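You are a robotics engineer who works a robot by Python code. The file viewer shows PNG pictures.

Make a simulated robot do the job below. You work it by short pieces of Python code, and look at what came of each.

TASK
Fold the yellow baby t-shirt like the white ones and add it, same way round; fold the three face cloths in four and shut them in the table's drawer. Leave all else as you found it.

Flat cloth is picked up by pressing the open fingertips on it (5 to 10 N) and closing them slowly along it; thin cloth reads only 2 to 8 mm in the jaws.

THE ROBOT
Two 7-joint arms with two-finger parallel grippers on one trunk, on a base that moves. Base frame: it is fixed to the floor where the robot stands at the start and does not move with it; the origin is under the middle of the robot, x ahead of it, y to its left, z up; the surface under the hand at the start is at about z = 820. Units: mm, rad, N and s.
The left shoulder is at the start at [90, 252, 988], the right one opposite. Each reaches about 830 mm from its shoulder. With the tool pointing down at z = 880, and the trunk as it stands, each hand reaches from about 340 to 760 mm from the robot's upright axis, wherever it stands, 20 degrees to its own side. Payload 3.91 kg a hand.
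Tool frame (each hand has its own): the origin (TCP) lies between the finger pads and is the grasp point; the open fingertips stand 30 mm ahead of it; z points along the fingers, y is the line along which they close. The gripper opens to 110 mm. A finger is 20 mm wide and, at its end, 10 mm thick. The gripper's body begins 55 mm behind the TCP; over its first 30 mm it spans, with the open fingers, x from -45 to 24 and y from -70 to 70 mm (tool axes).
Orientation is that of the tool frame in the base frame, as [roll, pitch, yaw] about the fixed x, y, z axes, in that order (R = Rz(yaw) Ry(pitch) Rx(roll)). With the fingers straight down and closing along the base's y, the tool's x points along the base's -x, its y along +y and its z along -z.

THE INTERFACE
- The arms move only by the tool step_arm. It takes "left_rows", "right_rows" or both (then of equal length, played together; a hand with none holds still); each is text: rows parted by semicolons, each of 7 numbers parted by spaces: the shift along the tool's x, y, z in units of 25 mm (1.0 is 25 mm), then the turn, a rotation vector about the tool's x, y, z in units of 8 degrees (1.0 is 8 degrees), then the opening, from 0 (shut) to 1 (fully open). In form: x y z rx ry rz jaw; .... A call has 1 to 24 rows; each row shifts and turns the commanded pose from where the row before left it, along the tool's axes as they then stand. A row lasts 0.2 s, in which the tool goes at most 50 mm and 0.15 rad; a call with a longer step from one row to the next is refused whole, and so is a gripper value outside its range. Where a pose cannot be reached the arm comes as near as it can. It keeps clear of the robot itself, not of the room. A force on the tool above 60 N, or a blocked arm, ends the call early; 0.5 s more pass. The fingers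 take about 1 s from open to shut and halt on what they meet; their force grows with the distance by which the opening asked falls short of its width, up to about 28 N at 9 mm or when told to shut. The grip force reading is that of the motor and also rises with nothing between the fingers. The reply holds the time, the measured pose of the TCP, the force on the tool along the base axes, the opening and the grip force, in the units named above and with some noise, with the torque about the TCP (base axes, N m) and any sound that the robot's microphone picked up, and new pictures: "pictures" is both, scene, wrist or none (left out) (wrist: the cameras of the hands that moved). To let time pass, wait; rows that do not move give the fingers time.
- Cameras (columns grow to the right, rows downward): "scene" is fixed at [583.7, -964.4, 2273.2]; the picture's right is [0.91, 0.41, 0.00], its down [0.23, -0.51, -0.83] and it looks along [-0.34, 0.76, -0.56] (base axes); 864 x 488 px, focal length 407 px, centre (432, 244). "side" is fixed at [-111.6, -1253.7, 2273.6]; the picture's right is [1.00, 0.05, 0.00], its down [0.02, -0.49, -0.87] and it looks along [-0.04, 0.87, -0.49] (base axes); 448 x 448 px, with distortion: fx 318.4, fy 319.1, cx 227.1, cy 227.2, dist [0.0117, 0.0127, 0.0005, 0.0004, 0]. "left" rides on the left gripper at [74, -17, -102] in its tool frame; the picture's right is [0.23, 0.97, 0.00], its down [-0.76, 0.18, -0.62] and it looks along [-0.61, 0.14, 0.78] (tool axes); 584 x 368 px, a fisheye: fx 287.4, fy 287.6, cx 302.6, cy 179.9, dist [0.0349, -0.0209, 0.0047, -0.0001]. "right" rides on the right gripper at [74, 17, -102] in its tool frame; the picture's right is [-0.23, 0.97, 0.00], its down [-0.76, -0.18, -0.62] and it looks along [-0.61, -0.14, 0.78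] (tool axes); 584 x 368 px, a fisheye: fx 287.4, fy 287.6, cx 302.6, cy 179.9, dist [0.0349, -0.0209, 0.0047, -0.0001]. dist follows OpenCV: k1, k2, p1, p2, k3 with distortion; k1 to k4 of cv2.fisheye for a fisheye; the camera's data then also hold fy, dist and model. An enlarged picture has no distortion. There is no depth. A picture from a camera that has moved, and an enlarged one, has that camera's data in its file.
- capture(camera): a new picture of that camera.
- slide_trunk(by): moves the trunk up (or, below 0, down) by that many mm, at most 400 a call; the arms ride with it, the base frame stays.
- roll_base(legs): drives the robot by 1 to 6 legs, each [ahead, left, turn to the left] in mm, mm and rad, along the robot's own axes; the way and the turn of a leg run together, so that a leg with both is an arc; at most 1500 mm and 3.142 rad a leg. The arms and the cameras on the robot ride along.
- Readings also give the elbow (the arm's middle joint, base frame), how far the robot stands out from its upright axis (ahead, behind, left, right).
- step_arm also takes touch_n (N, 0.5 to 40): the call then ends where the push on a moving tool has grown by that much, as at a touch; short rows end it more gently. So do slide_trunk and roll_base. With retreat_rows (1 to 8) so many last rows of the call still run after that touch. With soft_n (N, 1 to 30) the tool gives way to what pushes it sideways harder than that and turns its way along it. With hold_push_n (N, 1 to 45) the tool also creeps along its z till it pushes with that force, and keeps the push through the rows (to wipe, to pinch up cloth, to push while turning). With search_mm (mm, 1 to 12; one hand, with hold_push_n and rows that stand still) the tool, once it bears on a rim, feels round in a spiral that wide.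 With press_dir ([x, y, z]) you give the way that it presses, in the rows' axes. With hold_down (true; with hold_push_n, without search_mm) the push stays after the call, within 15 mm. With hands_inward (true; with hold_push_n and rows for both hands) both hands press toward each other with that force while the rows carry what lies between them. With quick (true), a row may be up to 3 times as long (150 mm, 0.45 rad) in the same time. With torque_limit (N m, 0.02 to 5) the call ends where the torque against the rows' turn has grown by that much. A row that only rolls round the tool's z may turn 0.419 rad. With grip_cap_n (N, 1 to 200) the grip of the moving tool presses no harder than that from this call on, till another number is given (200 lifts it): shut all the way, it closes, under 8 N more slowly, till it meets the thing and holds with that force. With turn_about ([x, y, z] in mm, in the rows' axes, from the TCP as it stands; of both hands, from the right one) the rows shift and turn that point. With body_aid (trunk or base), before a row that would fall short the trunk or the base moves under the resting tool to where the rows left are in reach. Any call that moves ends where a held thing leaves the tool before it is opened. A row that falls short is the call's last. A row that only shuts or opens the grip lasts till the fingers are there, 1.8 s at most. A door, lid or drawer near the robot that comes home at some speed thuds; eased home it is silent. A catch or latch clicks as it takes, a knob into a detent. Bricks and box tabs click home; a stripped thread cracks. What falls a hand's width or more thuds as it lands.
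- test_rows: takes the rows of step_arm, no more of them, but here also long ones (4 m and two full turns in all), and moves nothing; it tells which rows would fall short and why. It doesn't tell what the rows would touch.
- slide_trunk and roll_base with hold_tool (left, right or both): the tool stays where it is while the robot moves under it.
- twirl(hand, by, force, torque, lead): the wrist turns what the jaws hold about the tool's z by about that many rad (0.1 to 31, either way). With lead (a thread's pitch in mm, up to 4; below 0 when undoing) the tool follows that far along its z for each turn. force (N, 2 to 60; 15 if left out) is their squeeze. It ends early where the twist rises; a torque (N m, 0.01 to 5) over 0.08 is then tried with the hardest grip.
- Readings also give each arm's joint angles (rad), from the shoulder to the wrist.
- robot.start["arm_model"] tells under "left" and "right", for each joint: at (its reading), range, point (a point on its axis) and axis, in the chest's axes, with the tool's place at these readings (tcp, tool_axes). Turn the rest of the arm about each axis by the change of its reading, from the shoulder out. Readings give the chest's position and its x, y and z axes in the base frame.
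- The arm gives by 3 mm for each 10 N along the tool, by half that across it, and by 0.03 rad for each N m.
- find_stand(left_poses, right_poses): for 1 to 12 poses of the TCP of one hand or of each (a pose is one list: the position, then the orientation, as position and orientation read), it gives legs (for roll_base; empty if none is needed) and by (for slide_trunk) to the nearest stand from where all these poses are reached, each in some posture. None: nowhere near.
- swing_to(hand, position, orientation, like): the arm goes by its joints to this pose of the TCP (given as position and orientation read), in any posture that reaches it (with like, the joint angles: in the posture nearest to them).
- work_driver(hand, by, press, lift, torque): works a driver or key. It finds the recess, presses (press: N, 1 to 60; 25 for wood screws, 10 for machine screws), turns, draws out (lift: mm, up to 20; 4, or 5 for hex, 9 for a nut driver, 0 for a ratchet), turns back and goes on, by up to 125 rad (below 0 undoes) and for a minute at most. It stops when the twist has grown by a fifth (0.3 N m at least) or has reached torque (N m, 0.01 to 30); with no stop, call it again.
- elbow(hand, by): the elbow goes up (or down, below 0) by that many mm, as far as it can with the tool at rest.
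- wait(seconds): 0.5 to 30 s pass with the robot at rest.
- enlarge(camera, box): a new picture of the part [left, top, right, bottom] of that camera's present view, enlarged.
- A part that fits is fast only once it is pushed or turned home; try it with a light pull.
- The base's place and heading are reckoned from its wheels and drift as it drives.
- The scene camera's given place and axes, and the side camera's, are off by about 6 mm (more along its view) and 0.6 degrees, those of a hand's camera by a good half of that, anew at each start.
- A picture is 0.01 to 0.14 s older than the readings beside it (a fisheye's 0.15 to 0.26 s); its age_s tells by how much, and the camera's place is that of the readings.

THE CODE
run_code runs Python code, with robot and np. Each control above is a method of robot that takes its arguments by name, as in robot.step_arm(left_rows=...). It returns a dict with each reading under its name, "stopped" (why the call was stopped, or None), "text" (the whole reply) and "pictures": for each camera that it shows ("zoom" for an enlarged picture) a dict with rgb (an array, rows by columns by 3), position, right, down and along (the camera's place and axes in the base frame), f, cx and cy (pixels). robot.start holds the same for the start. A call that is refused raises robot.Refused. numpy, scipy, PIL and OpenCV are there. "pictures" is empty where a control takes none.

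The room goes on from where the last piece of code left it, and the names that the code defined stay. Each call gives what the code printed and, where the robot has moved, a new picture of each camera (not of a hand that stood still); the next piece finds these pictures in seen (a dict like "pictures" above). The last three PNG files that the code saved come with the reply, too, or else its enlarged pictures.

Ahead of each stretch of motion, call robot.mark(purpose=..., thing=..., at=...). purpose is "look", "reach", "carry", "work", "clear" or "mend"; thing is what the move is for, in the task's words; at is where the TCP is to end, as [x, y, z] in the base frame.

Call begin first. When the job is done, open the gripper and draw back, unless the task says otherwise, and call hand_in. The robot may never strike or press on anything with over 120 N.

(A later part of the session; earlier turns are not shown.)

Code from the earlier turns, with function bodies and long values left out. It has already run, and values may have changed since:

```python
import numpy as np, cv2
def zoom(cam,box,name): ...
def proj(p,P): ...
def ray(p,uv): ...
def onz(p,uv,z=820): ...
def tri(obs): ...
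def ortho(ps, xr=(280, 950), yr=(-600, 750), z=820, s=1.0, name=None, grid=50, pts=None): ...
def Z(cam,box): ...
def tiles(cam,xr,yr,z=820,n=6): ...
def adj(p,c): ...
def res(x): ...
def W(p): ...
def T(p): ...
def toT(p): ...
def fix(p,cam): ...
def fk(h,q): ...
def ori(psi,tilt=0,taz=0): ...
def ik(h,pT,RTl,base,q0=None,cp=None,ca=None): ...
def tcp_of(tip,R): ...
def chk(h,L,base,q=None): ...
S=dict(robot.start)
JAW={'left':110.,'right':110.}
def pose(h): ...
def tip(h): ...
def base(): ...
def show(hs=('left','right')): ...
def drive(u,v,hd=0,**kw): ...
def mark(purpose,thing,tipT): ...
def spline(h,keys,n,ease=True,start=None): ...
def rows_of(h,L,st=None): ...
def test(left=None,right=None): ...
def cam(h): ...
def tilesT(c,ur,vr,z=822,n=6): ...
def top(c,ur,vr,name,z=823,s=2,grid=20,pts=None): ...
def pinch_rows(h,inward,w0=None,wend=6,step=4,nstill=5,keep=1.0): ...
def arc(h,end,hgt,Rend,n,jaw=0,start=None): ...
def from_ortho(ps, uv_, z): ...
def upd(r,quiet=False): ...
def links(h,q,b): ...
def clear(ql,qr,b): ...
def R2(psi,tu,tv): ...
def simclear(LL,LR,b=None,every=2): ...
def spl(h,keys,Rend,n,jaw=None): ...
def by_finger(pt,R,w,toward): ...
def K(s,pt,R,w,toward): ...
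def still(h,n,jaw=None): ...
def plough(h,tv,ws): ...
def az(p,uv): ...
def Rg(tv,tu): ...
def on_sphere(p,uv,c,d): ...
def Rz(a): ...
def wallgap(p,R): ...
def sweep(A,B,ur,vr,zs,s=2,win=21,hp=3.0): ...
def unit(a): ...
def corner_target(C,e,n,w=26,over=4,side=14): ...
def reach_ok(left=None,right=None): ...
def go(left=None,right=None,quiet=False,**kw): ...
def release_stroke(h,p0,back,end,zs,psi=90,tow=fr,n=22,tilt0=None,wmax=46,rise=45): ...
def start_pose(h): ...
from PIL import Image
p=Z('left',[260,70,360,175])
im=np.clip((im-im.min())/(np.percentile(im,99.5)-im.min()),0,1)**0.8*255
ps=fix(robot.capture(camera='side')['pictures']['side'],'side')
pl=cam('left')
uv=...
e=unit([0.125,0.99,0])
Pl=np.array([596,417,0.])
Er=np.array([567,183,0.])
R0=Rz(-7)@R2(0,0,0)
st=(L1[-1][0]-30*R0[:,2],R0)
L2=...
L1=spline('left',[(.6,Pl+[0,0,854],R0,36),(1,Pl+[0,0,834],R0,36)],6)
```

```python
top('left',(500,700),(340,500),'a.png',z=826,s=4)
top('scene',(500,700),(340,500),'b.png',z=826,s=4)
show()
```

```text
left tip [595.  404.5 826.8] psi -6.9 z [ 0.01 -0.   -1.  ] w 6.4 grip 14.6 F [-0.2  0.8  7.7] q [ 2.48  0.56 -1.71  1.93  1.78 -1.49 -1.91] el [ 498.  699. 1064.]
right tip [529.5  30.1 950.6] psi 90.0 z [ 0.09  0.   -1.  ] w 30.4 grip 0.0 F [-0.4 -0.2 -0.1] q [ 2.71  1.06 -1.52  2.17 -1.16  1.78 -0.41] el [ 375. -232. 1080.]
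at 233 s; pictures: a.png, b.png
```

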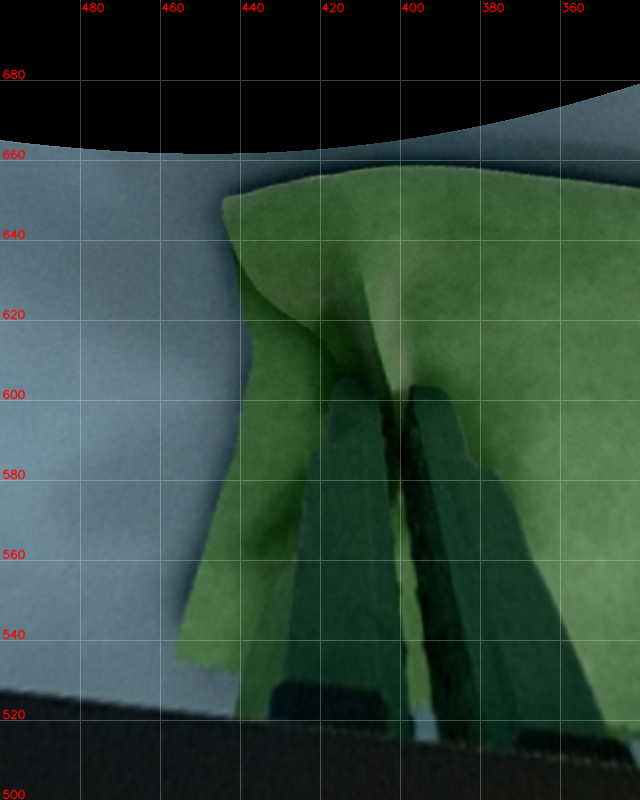

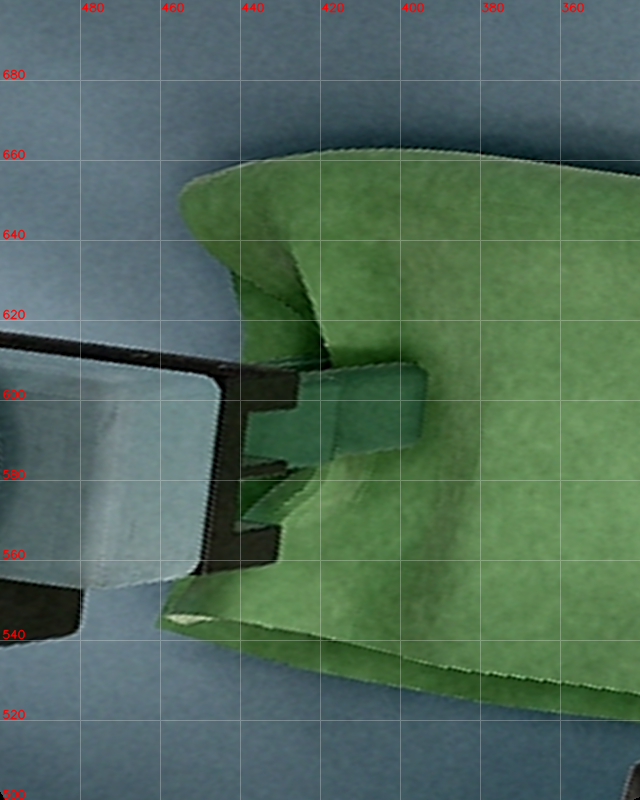

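```python
mark('work','green face cloth',(594,400,858))
go(spline('left',[(1,(594.5,401,858),R0,0)],4))
zoom('left',[170,10,400,230],'a.png')
top('scene',(500,700),(340,500),'b.png',z=826,s=4)
```

```text
>> None ['stops so far: 1']
t 234.3 base [121.4 293.7  -0.2] chest [ 194.  295. 1000.]
left tip [595.  400.  858.3] psi -6.9 z [-0.  0. -1.] w 4.9 grip 27.5 F [-0.3  0.6 -0.3] q [ 2.52  0.54 -1.67  1.9   1.84 -1.55 -1.92] el [ 497.  693. 1077.]
right tip [529.8  30.1 950.6] psi 90.0 z [ 0.09  0.   -1.  ] w 30.4 grip 0.0 F [-0.3 -0.1 -0.1] q [ 2.71  1.06 -1.52  2.17 -1.16  1.78 -0.41] el [ 375. -232. 1080.]
a.png 2.12 times; it has an f, cx and cy of its own (584, 584, 3)
at 234 s; pictures: scene, left, side, a.png, b.png
```

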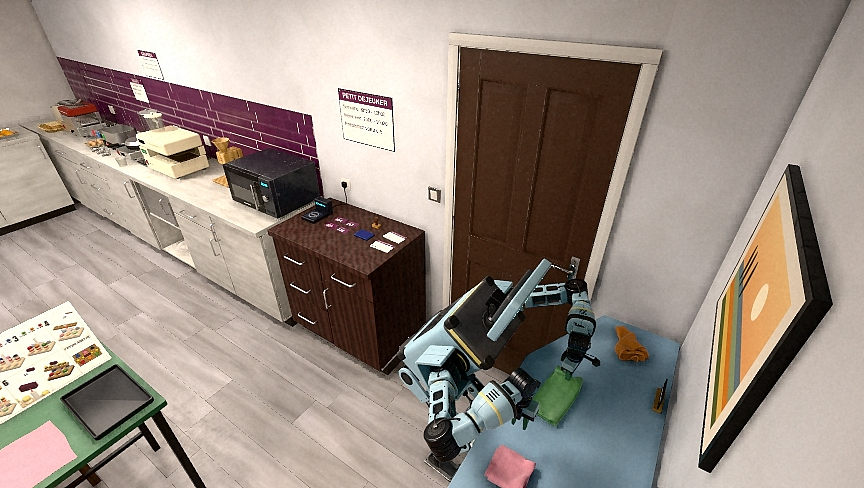

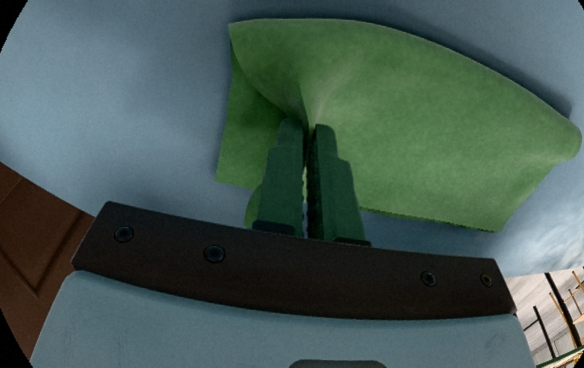

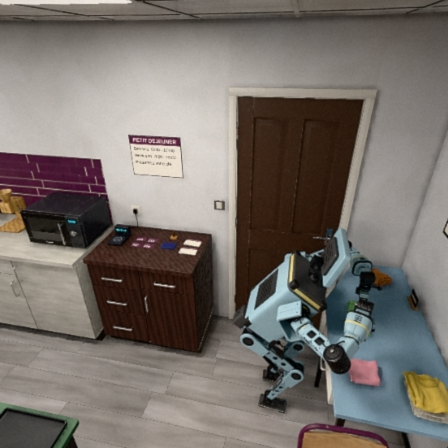

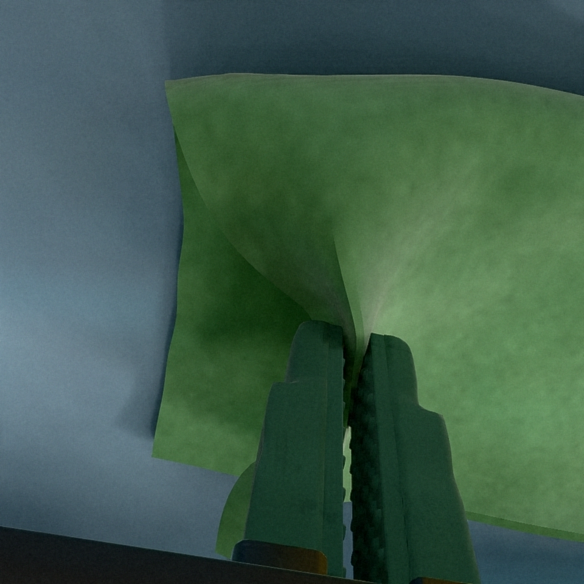

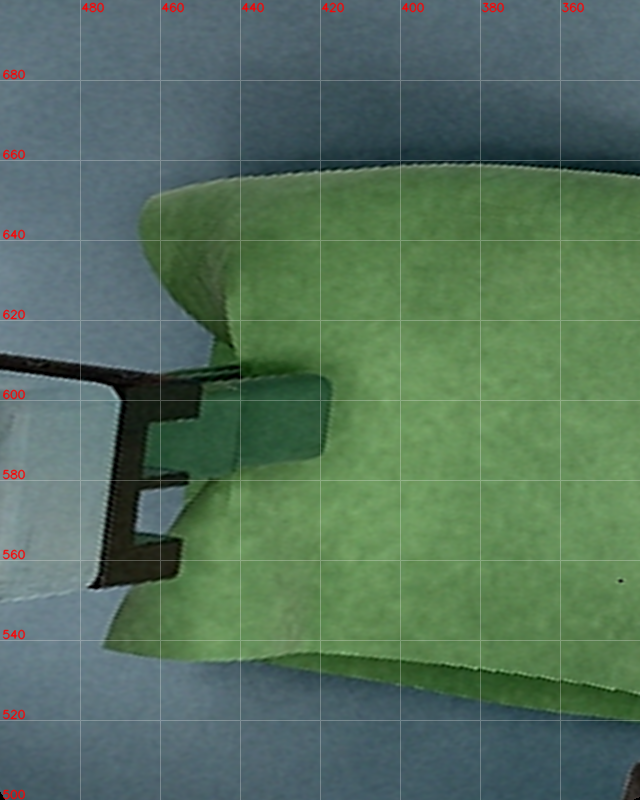

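```python
def plough2(h,eo,Rf,dz,ws,nstill=2):
    """eo: outward direction; Rf(a): orientation with the outer finger lower by angle a"""
    p,R=start_pose(h); c=p+30*R[:,2]; eo=np.array(eo,float); y=R[:,1]*np.sign(R[:,1]@eo); w0=JAW[h]
    near=c-y*w0/2; zf=(c+y*(w0/2+3))[2]; L=[(c,R,w0)]*nstill
    for w in ws:
        a=np.degrees(np.arcsin(dz/(w+8))); Rn=Rf(a); y=Rn[:,1]*np.sign(Rn[:,1]@eo)
        cn=near+y*w/2; cn[2]=zf-(y*(w/2+3))[2]; L.append((cn,Rn,w))
    return L+[(L[-1][0],L[-1][1],0),(L[-1][0],L[-1][1],0)]
Rf=lambda a: Rz(-7)@R2(0,0,-a)
tow=-e
LL=spline('left',[(.35,(595,403,836),R0,0),K(.45,(595,402,835),R0,12,tow),K(.75,(595,403,838),Rf(3),50,tow),K(1,(595,403,833),Rf(5.4),50,tow)],12)
test(LL)
mark('mend','green face cloth',(598,428,830))
go(LL)
top('left',(500,700),(340,500),'a.png',z=826,s=4)
top('scene',(500,700),(340,500),'b.png',z=826,s=4)
```

```text
left 12 rows, max step [9.534 0.018]
every row is in reach
>> None ['stops so far: 1']
t 237.2 base [121.5 293.7  -0.2] chest [194. 295. 998.]
left tip [597.4 428.  830.4] psi -6.9 z [-0.01 -0.09 -1.  ] w 50.4 grip 0.1 F [-0.2  0.2  0. ] q [ 2.46  0.68 -1.68  1.96  1.81 -1.46 -1.99] el [ 481.  732. 1052.]
right tip [529.8  30.  950.5] psi 90.0 z [ 0.09  0.   -1.  ] w 30.4 grip 0.1 F [ 0.1 -0.1  0.1] q [ 2.71  1.06 -1.52  2.17 -1.16  1.79 -0.41] el [ 375. -232. 1080.]
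at 237 s; pictures: scene, left, side, a.png, b.png
```

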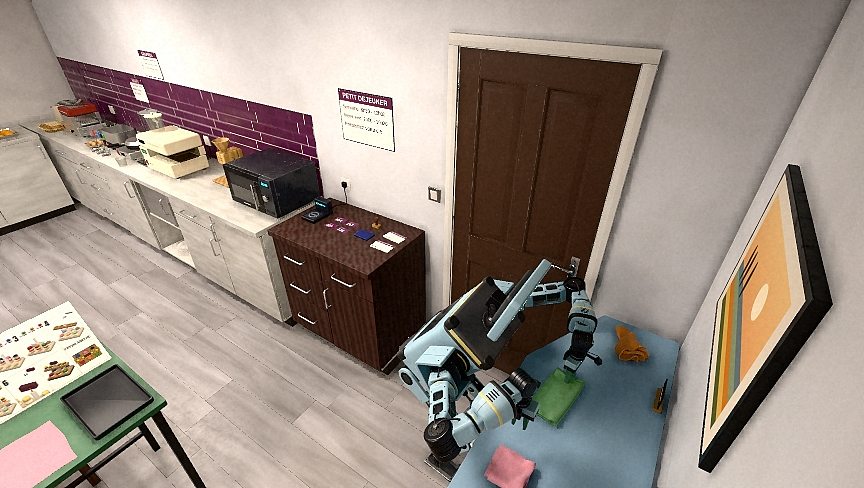

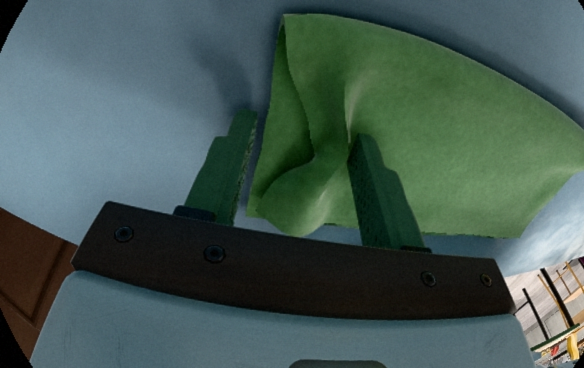

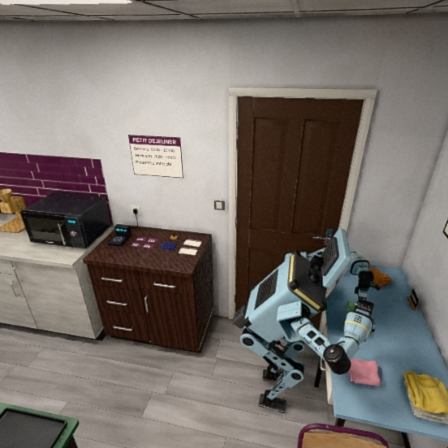

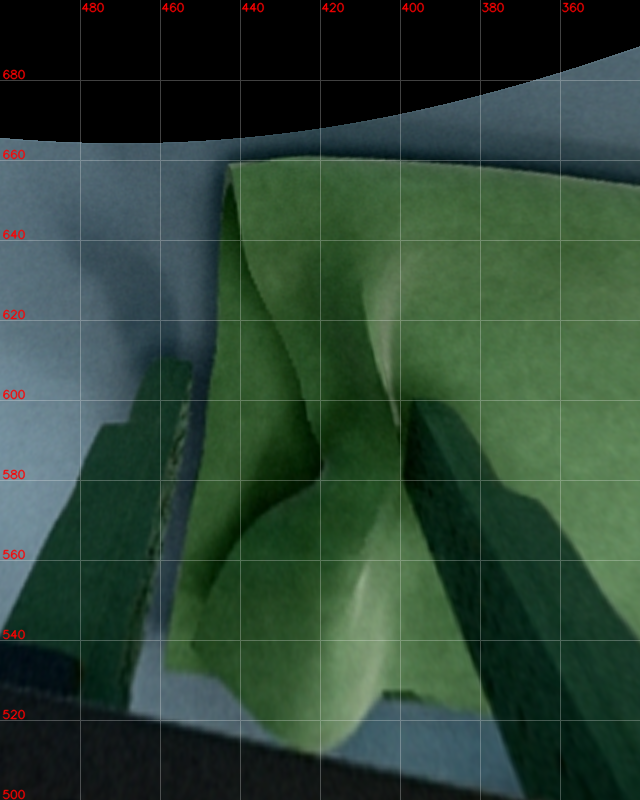

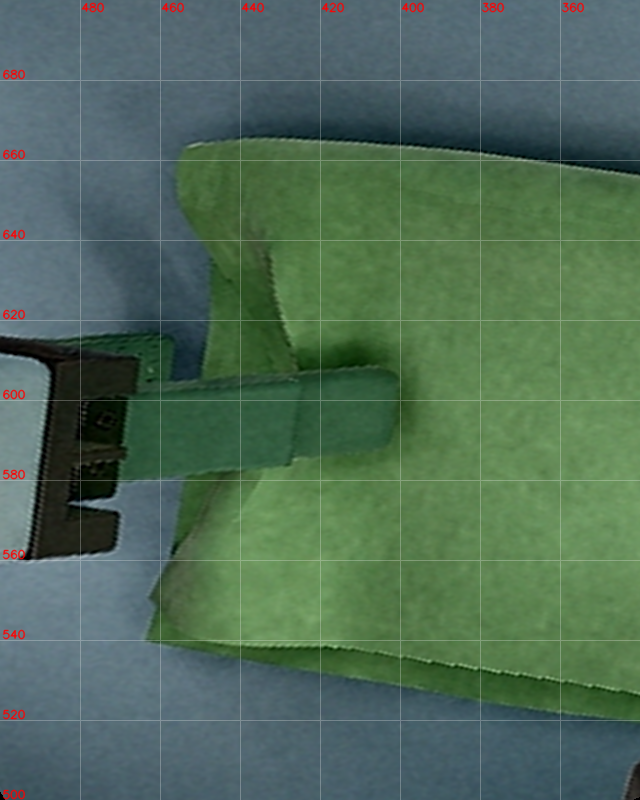

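```python
mark('reach','green face cloth',(595,408,826))
r=go(plough2('left',e,Rf,5.5,[46,42,38,34,30,26,22,18,15],nstill=3),hold_push_n=8)
zoom('left',[170,10,400,230],'a.png')
```

```text
>> None ['stops so far: 1']
t 240.6 base [121.5 293.7  -0.2] chest [194. 295. 998.]
left tip [595.5 410.5 825.5] psi -6.9 z [-0.02 -0.24 -0.97] w 9.6 grip 27.3 F [0.5 1.8 8.4] q [ 2.39  0.72 -1.62  1.98  1.82 -1.36 -2.02] el [ 476.  745. 1033.]
right tip [529.5  30.2 950.6] psi 90.0 z [ 0.09  0.   -1.  ] w 30.4 grip 0.0 F [ 0.   0.  -0.2] q [ 2.71  1.06 -1.52  2.17 -1.16  1.79 -0.41] el [ 375. -232. 1080.]
a.png 2.12 times; it has an f, cx and cy of its own (584, 584, 3)
at 241 s; pictures: scene, left, side, a.png
```

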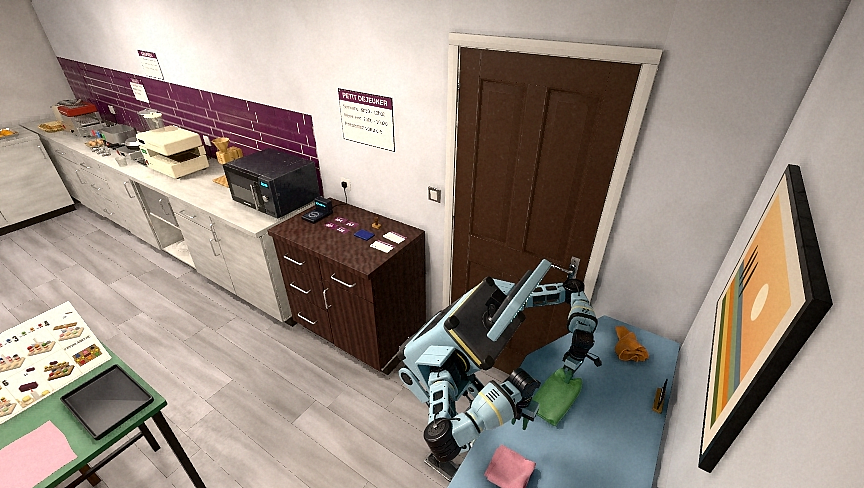

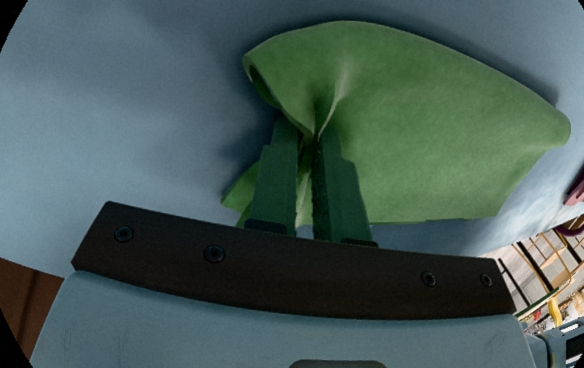

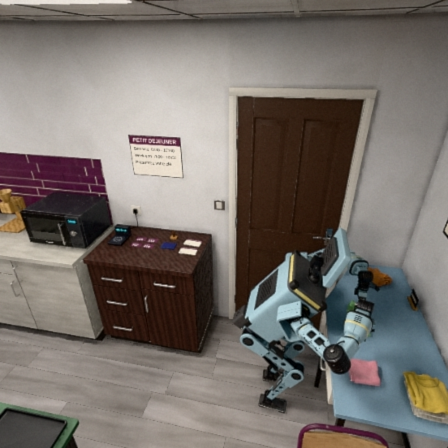

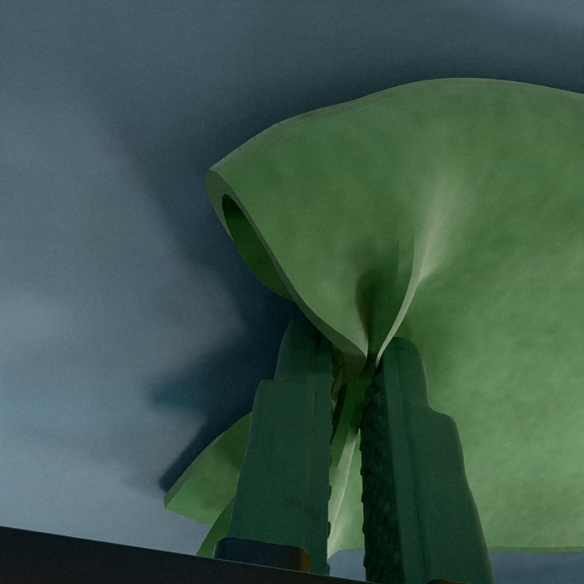

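```python
Er=np.array([564,181,0.])
L2=arc('left',Er+e*46+[0,0,849],58,Rz(-7)@R2(0,0,20),16)
LR=spline('right',[(.7,(520,-70,1000),R2(90,5,0),30),(1,(520,-70,1000),None,None)],16)
test(L2,LR); simclear(L2,LR)
mark('work','green face cloth',Er+e*46+[0,0,849])
go(L2,LR)
top('left',(460,700),(120,380),'a.png',z=832,s=3)
top('scene',(460,700),(120,380),'b.png',z=832,s=3)
```

```text
left 16 rows, max step [22.348  0.064]
right 16 rows, max step [14.696  0.   ]
every row is in reach
[(0, 0, 0, 271), (2, 0, 0, 275), (4, 0, 0, 266), (6, 0, 0, 233), (8, 0, 0, 181), (10, 0, 0, 128), (12, 0, 0, 95), (14, 0, 0, 85), (15, 0, 0, 86)]
[ 2.57 -0.18 -1.76  1.39  1.91 -1.74 -1.76] [ 2.82  1.25 -1.51  2.03 -1.14  1.99 -0.69]
>> None ['stops so far: 1']
t 244.8 base [121.4 293.7  -0.2] chest [ 193.  295. 1001.]
left tip [568.9 226.9 849.9] psi -7.1 z [ 0.04  0.34 -0.94] w 8.5 grip 24.3 F [-0.3  0.5  0.2] q [ 2.42 -0.18 -1.6   1.38  1.75 -1.89 -1.72] el [ 525.  459. 1059.]
right tip [519.7 -70.  999.8] psi 90.0 z [ 0.09 -0.   -1.  ] w 30.4 grip 0.1 F [-0.1  0.3 -0.3] q [ 2.76  1.25 -1.45  2.04 -1.15  2.   -0.69] el [ 319. -264. 1063.]
at 245 s; pictures: scene, right, left, side, a.png, b.png
```

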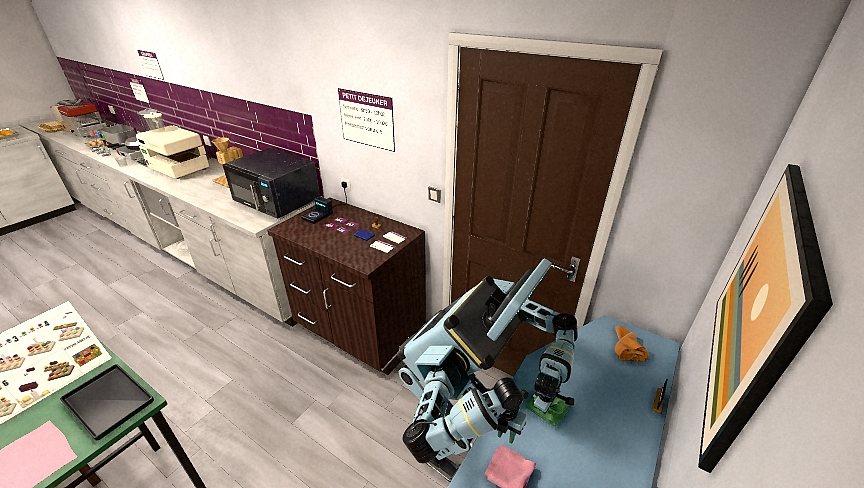

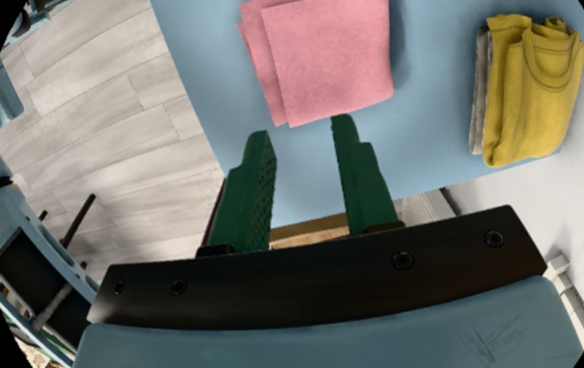

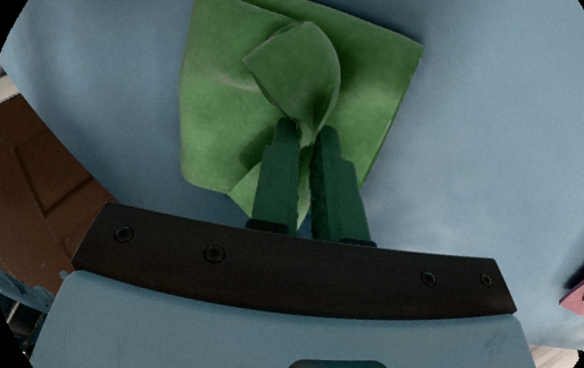

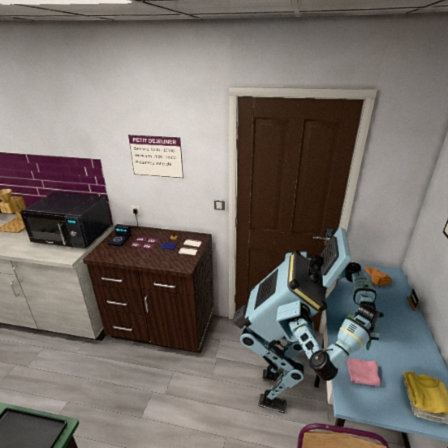

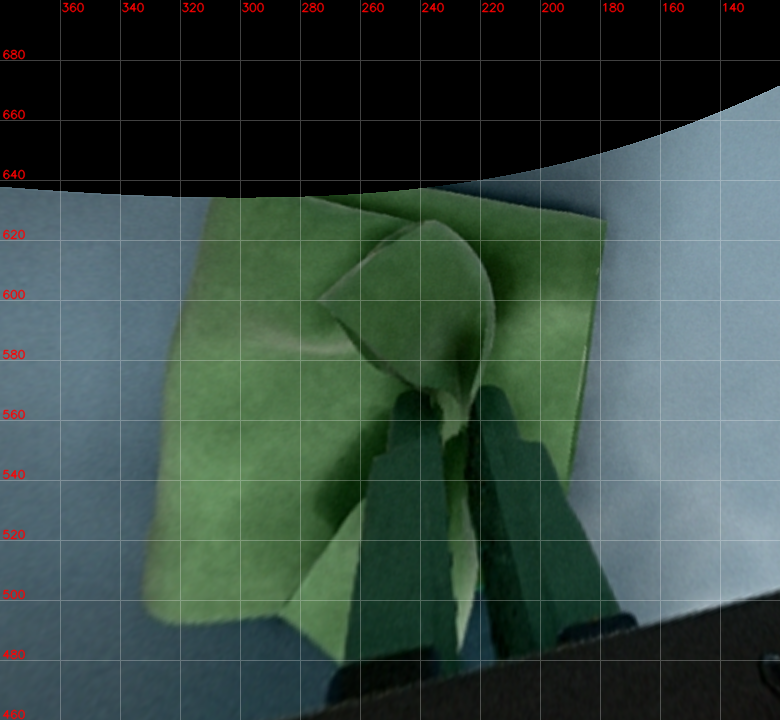

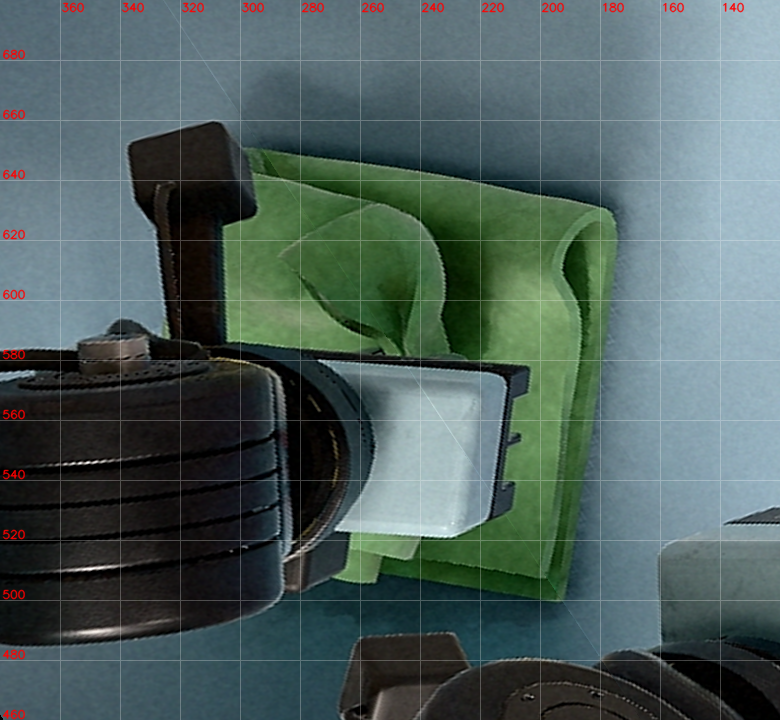

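```python
du=np.array([4,0,0.])
L3=release_stroke('left',Er+du+e*42+[0,0,845.5],(Er+du+e*74)[:2],(Er+du-e*6)[:2],840.5,psi=-7,tow=e,n=20,tilt0=Rz(-7)@R2(0,0,12),wmax=44,rise=45)
test(L3); simclear(L3,still('right',20))
mark('work','green face cloth',L3[-1][0])
go(L3)
top('left',(460,700),(120,380),'a.png',z=832,s=3)
top('scene',(460,700),(120,380),'b.png',z=832,s=3)
```

```text
left 20 rows, max step [17.453  0.081]
every row is in reach
[(0, 0, 0, 90), (2, 0, 0, 100), (4, 0, 0, 107), (6, 0, 0, 142), (8, 0, 0, 156), (10, 0, 0, 145), (12, 0, 0, 115), (14, 0, 0, 92), (16, 0, 0, 86), (18, 0, 0, 76), (19, 0, 0, 73)]
[ 2.41 -0.17 -1.44  1.34  1.75 -1.71 -1.73] [ 2.82  1.25 -1.51  2.03 -1.14  1.99 -0.69]
>> None ['stops so far: 1']
t 249.3 base [121.4 293.7  -0.2] chest [ 194.  295. 1000.]
left tip [565.  156.5 884.7] psi -7.3 z [-0.01  0.   -1.  ] w 38.2 grip 0.1 F [-0.5  0.1 -0.2] q [ 2.46 -0.18 -1.5   1.32  1.82 -1.66 -1.75] el [ 522.  459. 1071.]
right tip [519.3 -69.9 999.8] psi 89.9 z [ 0.09 -0.   -1.  ] w 30.4 grip 0.1 F [-0.   0.1 -0.2] q [ 2.77  1.25 -1.44  2.03 -1.15  2.01 -0.69] el [ 319. -263. 1062.]
at 249 s; pictures: scene, left, side, a.png, b.png
```

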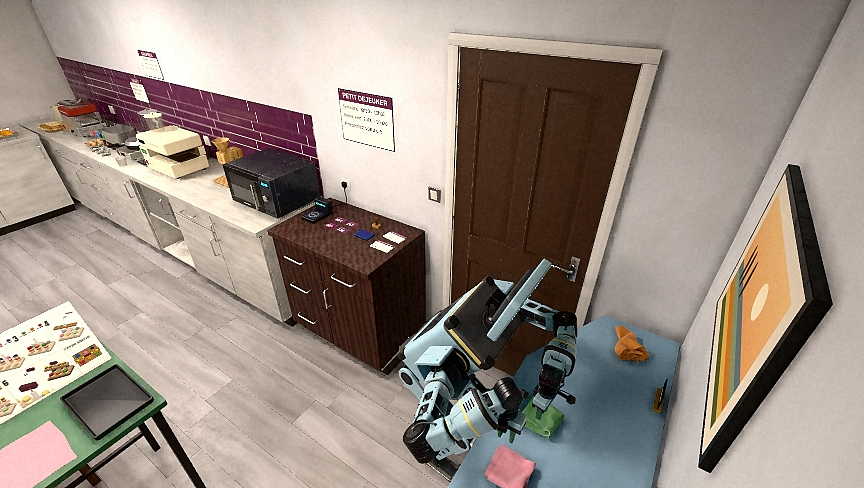

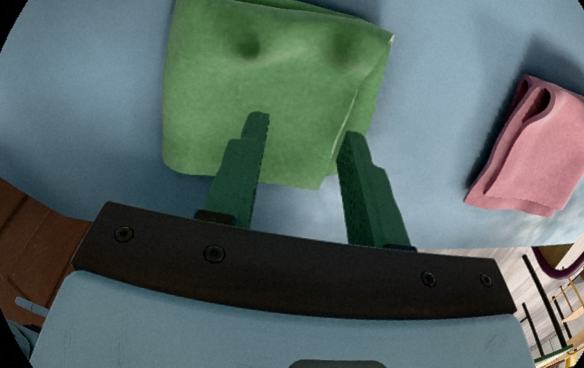

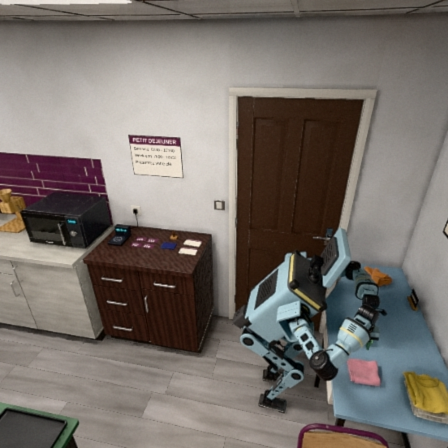

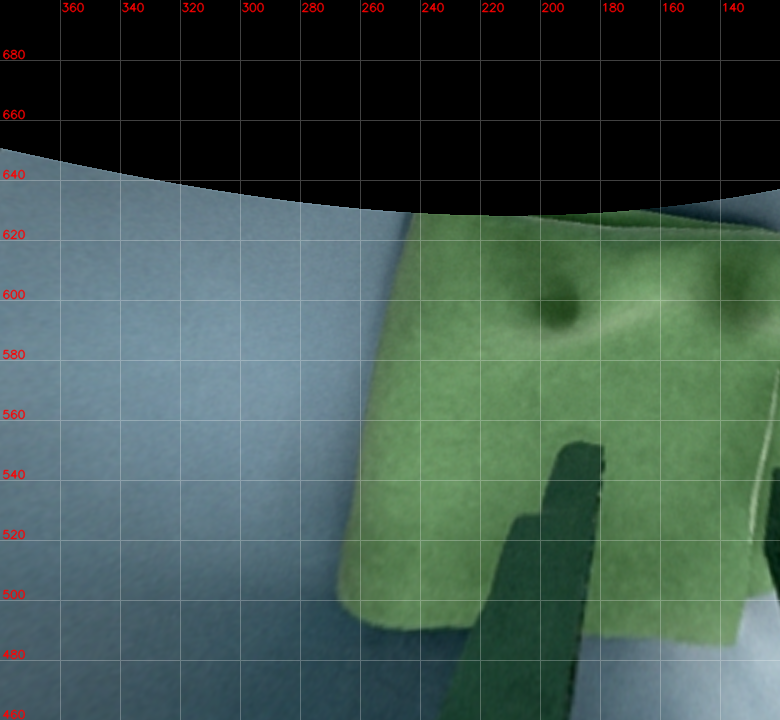

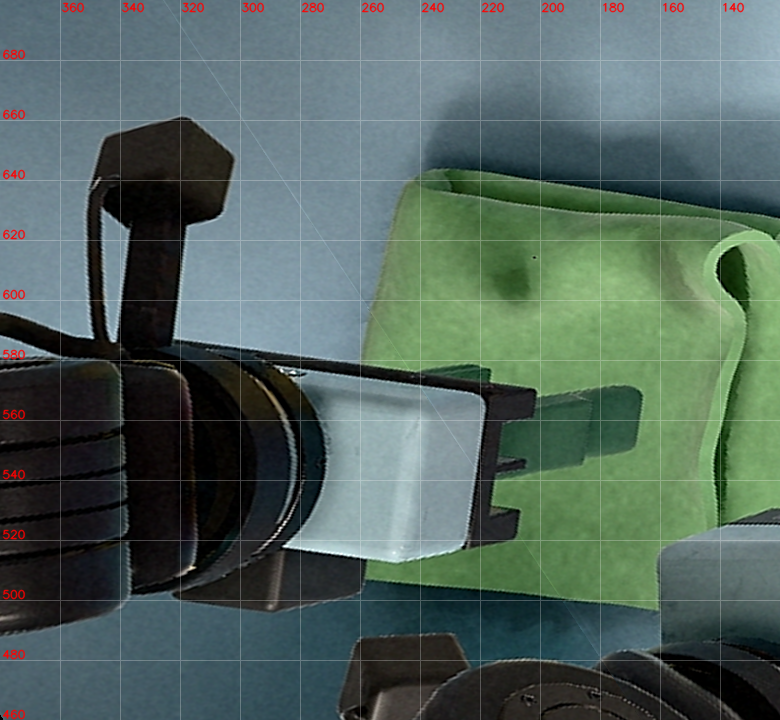

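```python
psc=fix(robot.capture(camera='scene')['pictures']['scene'],'scene')
uv=np.ravel(proj(psc,np.array([780,780,835.]))); print(uv)
zo=fix(zoom('scene',[int(uv[0]-40),int(uv[1]-23),int(uv[0]+40),int(uv[1]+23)],'a.png'),'scene')
psi_=fix(robot.capture(camera='side')['pictures']['side'],'side')
uv=np.ravel(proj(psi_,np.array([780,780,835.])))
zs=fix(zoom('side',[int(uv[0]-20),int(uv[1]-20),int(uv[0]+20),int(uv[1]+20)],'b.png'),'side')
top('scene',(660,900),(630,930),'c.png',z=826,s=3)
```

```text
[630.56802037 343.30883212]
a.png 10.61 times; it has an f, cx and cy of its own (488, 864, 3)
b.png 11.25 times; it has an f, cx and cy of its own (448, 448, 3)
at 249 s; pictures: a.png, b.png, c.png
```

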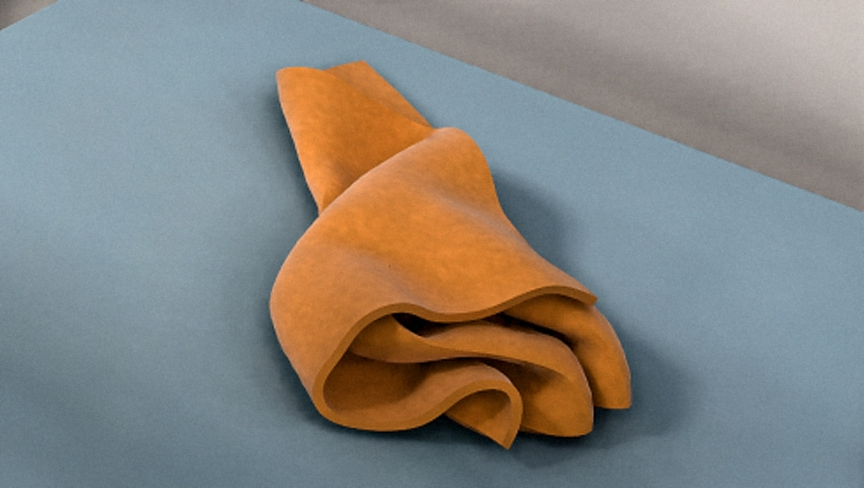

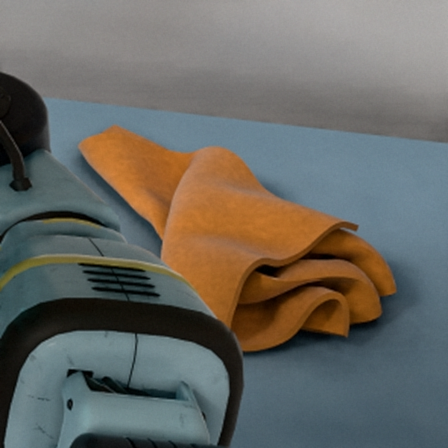

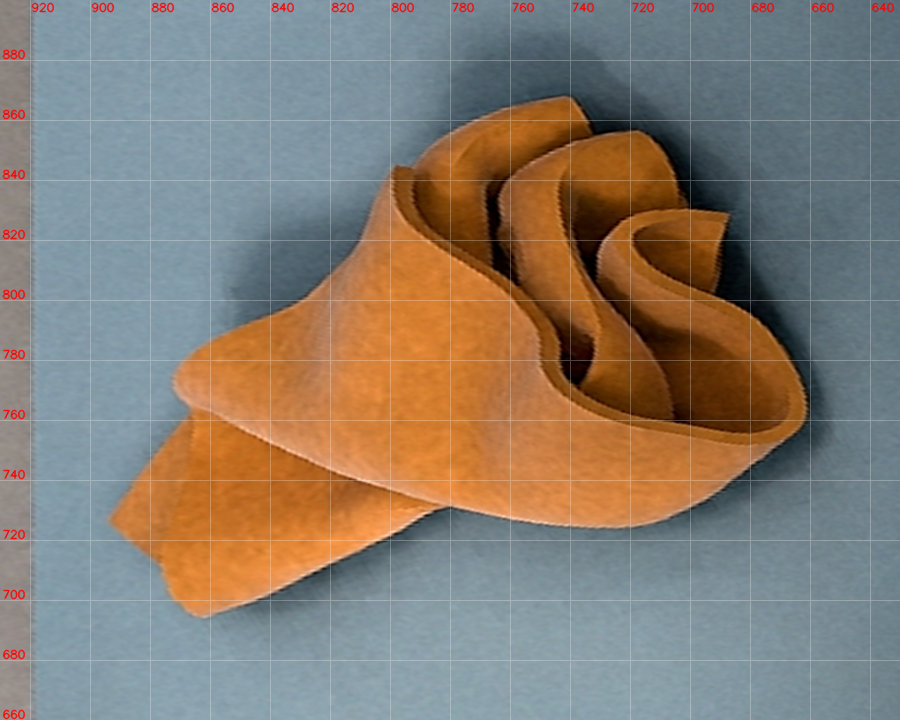

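```python
for n,a,b in [('A',(598,298),(357,226)),('B',(508,448),(347,337)),('arch side',(521,405),(349,310)),('arch top',(490,383),(328,297)),('inner foot',(430,421),(285,339)),('loop',(316,390),(233,310)),('top edge',(395,305),(268,261)),('tail',(365,62),(117,126)),('fold3 foot',(631,407),(395,292)),('fold2 foot',(590,430),(381,316))]:
    print(n,tri([(zo,a),(zs,b)]),np.round(onz(zo,a,823),0))
def big(p,box,name,s=3):
    im=Image.fromarray(p['rgb']).crop(box); im=im.resize((im.width*s,im.height*s),Image.BICUBIC); im.save(name)
big(zo,(290,260,650,460),'a.png',3); big(zs,(220,200,410,360),'b.png',5)
print(robot.start['arm_model']['left'])
```

```text
A (array([842.07018658, 750.27779941, 867.37899584]), [0.382492688235907, 0.38249268823621907]) [845. 801. 823.]
B (array([828.37353335, 677.15851818, 834.78537525]), [0.5971248949895123, 0.5971248949895943]) [829. 690. 823.]
arch side (array([827.84648002, 687.37914994, 849.35942806]), [1.8263756026457478, 1.8263756026453837]) [829. 718. 823.]
arch top (array([813.70231378, 685.17390591, 857.6659174 ]), [0.760550288159355, 0.7605502881596815]) [815. 724. 823.]
inner foot (array([798.98785818, 692.33200553, 816.78838937]), [1.3120468801323086, 1.312046880132058]) [798. 687. 823.]
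loop (array([750.97236404, 640.92380738, 864.80753742]), [5.21492089300295, 5.214920893002763]) [754. 678. 823.]
top edge (array([770.37995031, 675.51864593, 886.7261538 ]), [1.192465659737299, 1.1924656597371435]) [772. 747. 823.]
tail (array([727.72930013, 887.29426729, 829.8554398 ]), [0.6154704257025345, 0.6154704257022923]) [727. 896. 823.]
fold3 foot (array([867.52603803, 729.44127051, 835.20209377]), [0.42466592188105384, 0.42466592188099345]) [869. 743. 823.]
fold2 foot (array([856.03027475, 710.57103296, 830.236244  ]), [1.3504509551514192, 1.3504509551510548]) [856. 720. 823.]
{'at': [2.69252, 0.79814, -1.64707, 1.87344, 1.98077, -1.72753, 1.09589], 'range': [[-1.15192, 2.96706], [-0.40143, 2.56563], [-2.56563, 2.56563], [0.03491, 2.51327], [-2.86234, 2.86234], [-2.00713, 2.00713], [-3.00197, 3.00197]], 'point': [[20.0, 182.0, 0.0], [20.0, 252.0, 0.0], [50.3, 323.5, 62.8], [132.2, 469.4, 227.6], [170.9, 397.4, 289.9], [227.5, 214.0, 372.4], [260.1, 213.9, 328.0]], 'axis': [[0.0, -1.0, 0.0], [-0.9008, 0.0, 0.4342], [-0.3031, -0.716, -0.6289], [0.8746, 0.0531, -0.482], [-0.271, 0.8778, -0.3949], [-0.7174, -0.4577, -0.5252], [-0.5917, 0.0022, 0.8062]], 'slides': [False, False, False, False, False, False, False], 'tcp': [339.9, 213.6, 219.2], 'tool_axes': [[-0.8062, -0.0006, -0.5917], [0.0008, 1.0, -0.0021], [0.5917, -0.0022, -0.8062]]}
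at 249 s; pictures: a.png, b.png
```

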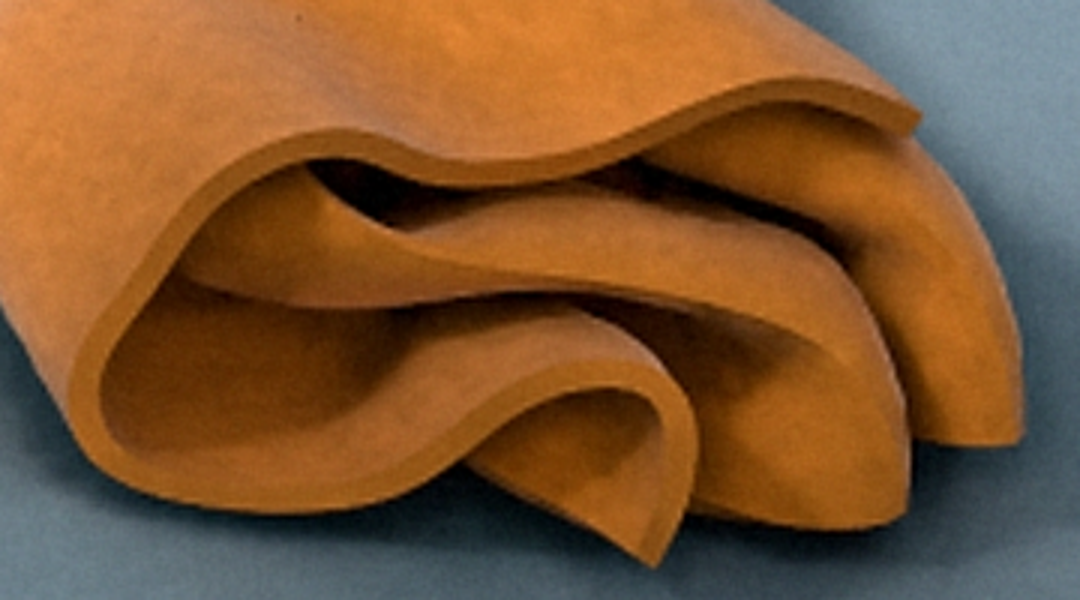

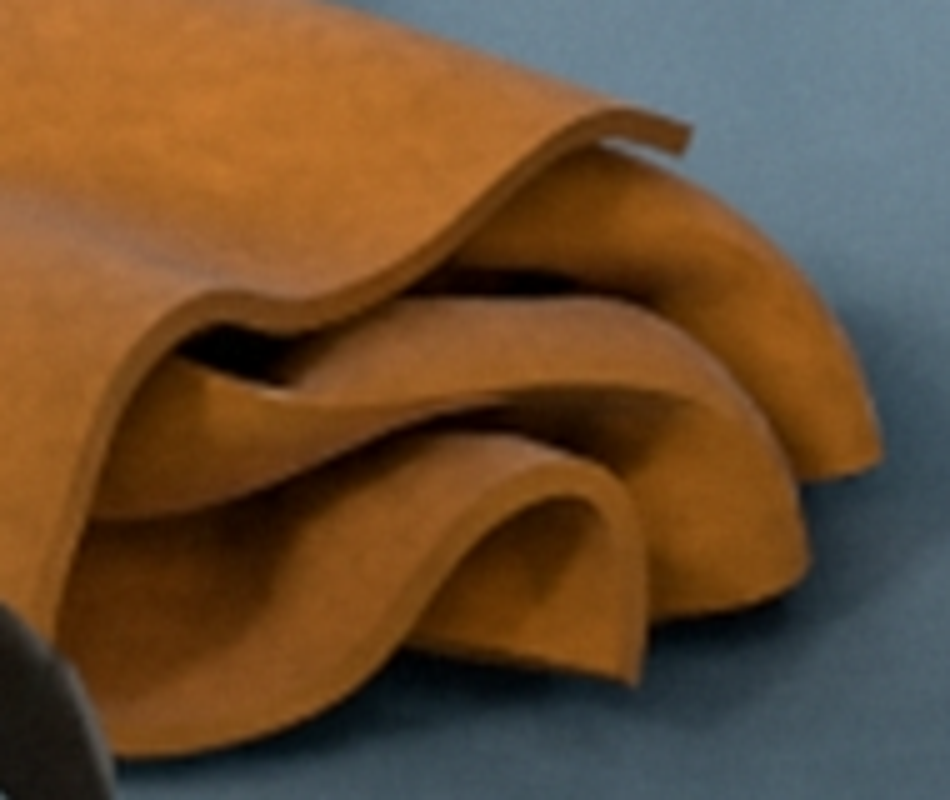

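```python
for tl in (8,12,16,20):
    Rg=ori(105,tl,35)
    LL=spline('left',[(.15,(580,215,935),None,40),(.75,(775,640,935),Rg,46),(1,(812,690,895),Rg,46)],22)
    LL=spl('left',[(.15,(580,215,935),None,40),(.75,(775,640,935),None,46),(1,(812,690,895),None,46)],Rg,22)
    print(tl); test(LL+[(np.array([815,695,830.]),Rg,46)])
simclear(LL,still('right',22))
q=np.array(S['left_joint angles'])
for i in range(0,22,3):
    q,er,el=ik('left',tcp_of(LL[i][0],LL[i][1]),LL[i][1],base(),q); print(i,np.round(LL[i][0]),np.round(el),round(er))
```

```text
8
left 23 rows, max step [65.261  0.111]
every row is in reach
12
left 23 rows, max step [65.261  0.112]
every row is in reach
16
left 23 rows, max step [65.261  0.112]
every row is in reach
20
left 23 rows, max step [65.261  0.112]
every row is in reach
[(0, 0, 0, 80), (2, 0, 0, 104), (4, 0, 0, 145), (6, 0, 0, 213), (8, 0, 0, 304), (10, 0, 0, 394), (12, 0, 0, 394), (14, 0, 0, 394), (16, 0, 0, 394), (18, 0, 0, 394), (20, 0, 0, 394), (21, 0, 0, 394)]
[ 2.47  0.76 -1.67  1.21  1.42 -1.54 -0.88] [ 2.82  1.25 -1.51  2.03 -1.14  1.99 -0.69]
0 [566. 165. 896.] [ 523.  469. 1078.] 0
3 [578. 208. 934.] [ 523.  511. 1102.] 0
6 [610. 297. 935.] [ 520.  596. 1103.] 0
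9 [671. 436. 935.] [ 489.  699. 1089.] 0
12 [737. 571. 935.] [ 458.  753. 1075.] 0
15 [779. 646. 934.] [ 454.  758. 1070.] 0
18 [801. 679. 915.] [ 459.  756. 1062.] 0
21 [812. 690. 895.] [ 464.  752. 1053.] 0
at 249 s; pictures: scene, side
```

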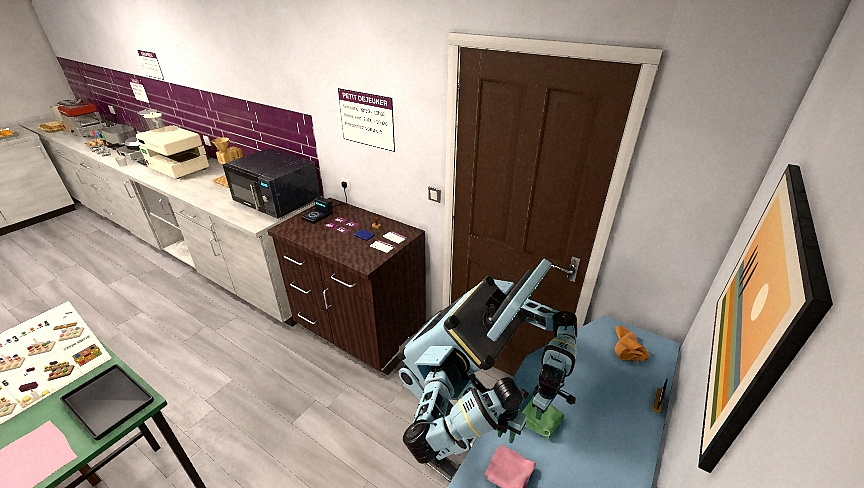

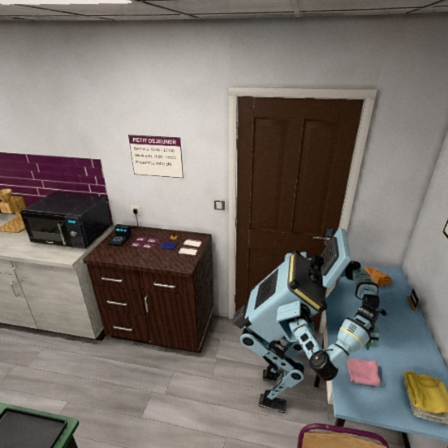

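```python
Rg=ori(105,12,90)
LL=spl('left',[(.15,(580,215,930),None,40),(.78,(775,620,925),None,48),(1,(817,676,885),None,48)],Rg,22)
test(LL+[(np.array([815,695,828.]),Rg,46)])
mark('reach','orange face cloth',(815,695,828))
go(LL)
zl=toT(zoom('left',[190,20,420,220],'a.png'))
top('left',(740,900),(630,790),'b.png',z=835,s=5)
top('scene',(440,700),(60,320),'c.png',z=832,s=3)
```

```text
left 23 rows, max step [60.117  0.112]
every row is in reach
>> None ['stops so far: 1']
t 254.3 base [121.5 293.7  -0.2] chest [ 194.  295. 1000.]
left tip [816.9 676.5 884.9] psi 105.5 z [ 0.01  0.2  -0.98] w 47.2 grip 0.1 F [0.1 0.6 0. ] q [ 2.44  0.47 -1.72  0.7   1.54 -1.74 -1.11] el [ 513.  672. 1056.]
right tip [519.4 -69.9 999.7] psi 90.0 z [ 0.09 -0.   -1.  ] w 30.4 grip 0.1 F [-0.2  0.1  0. ] q [ 2.77  1.25 -1.44  2.03 -1.15  2.01 -0.69] el [ 319. -263. 1062.]
a.png 2.16 times; it has an f, cx and cy of its own (584, 584, 3)
at 254 s; pictures: scene, left, side, a.png, b.png, c.png
```

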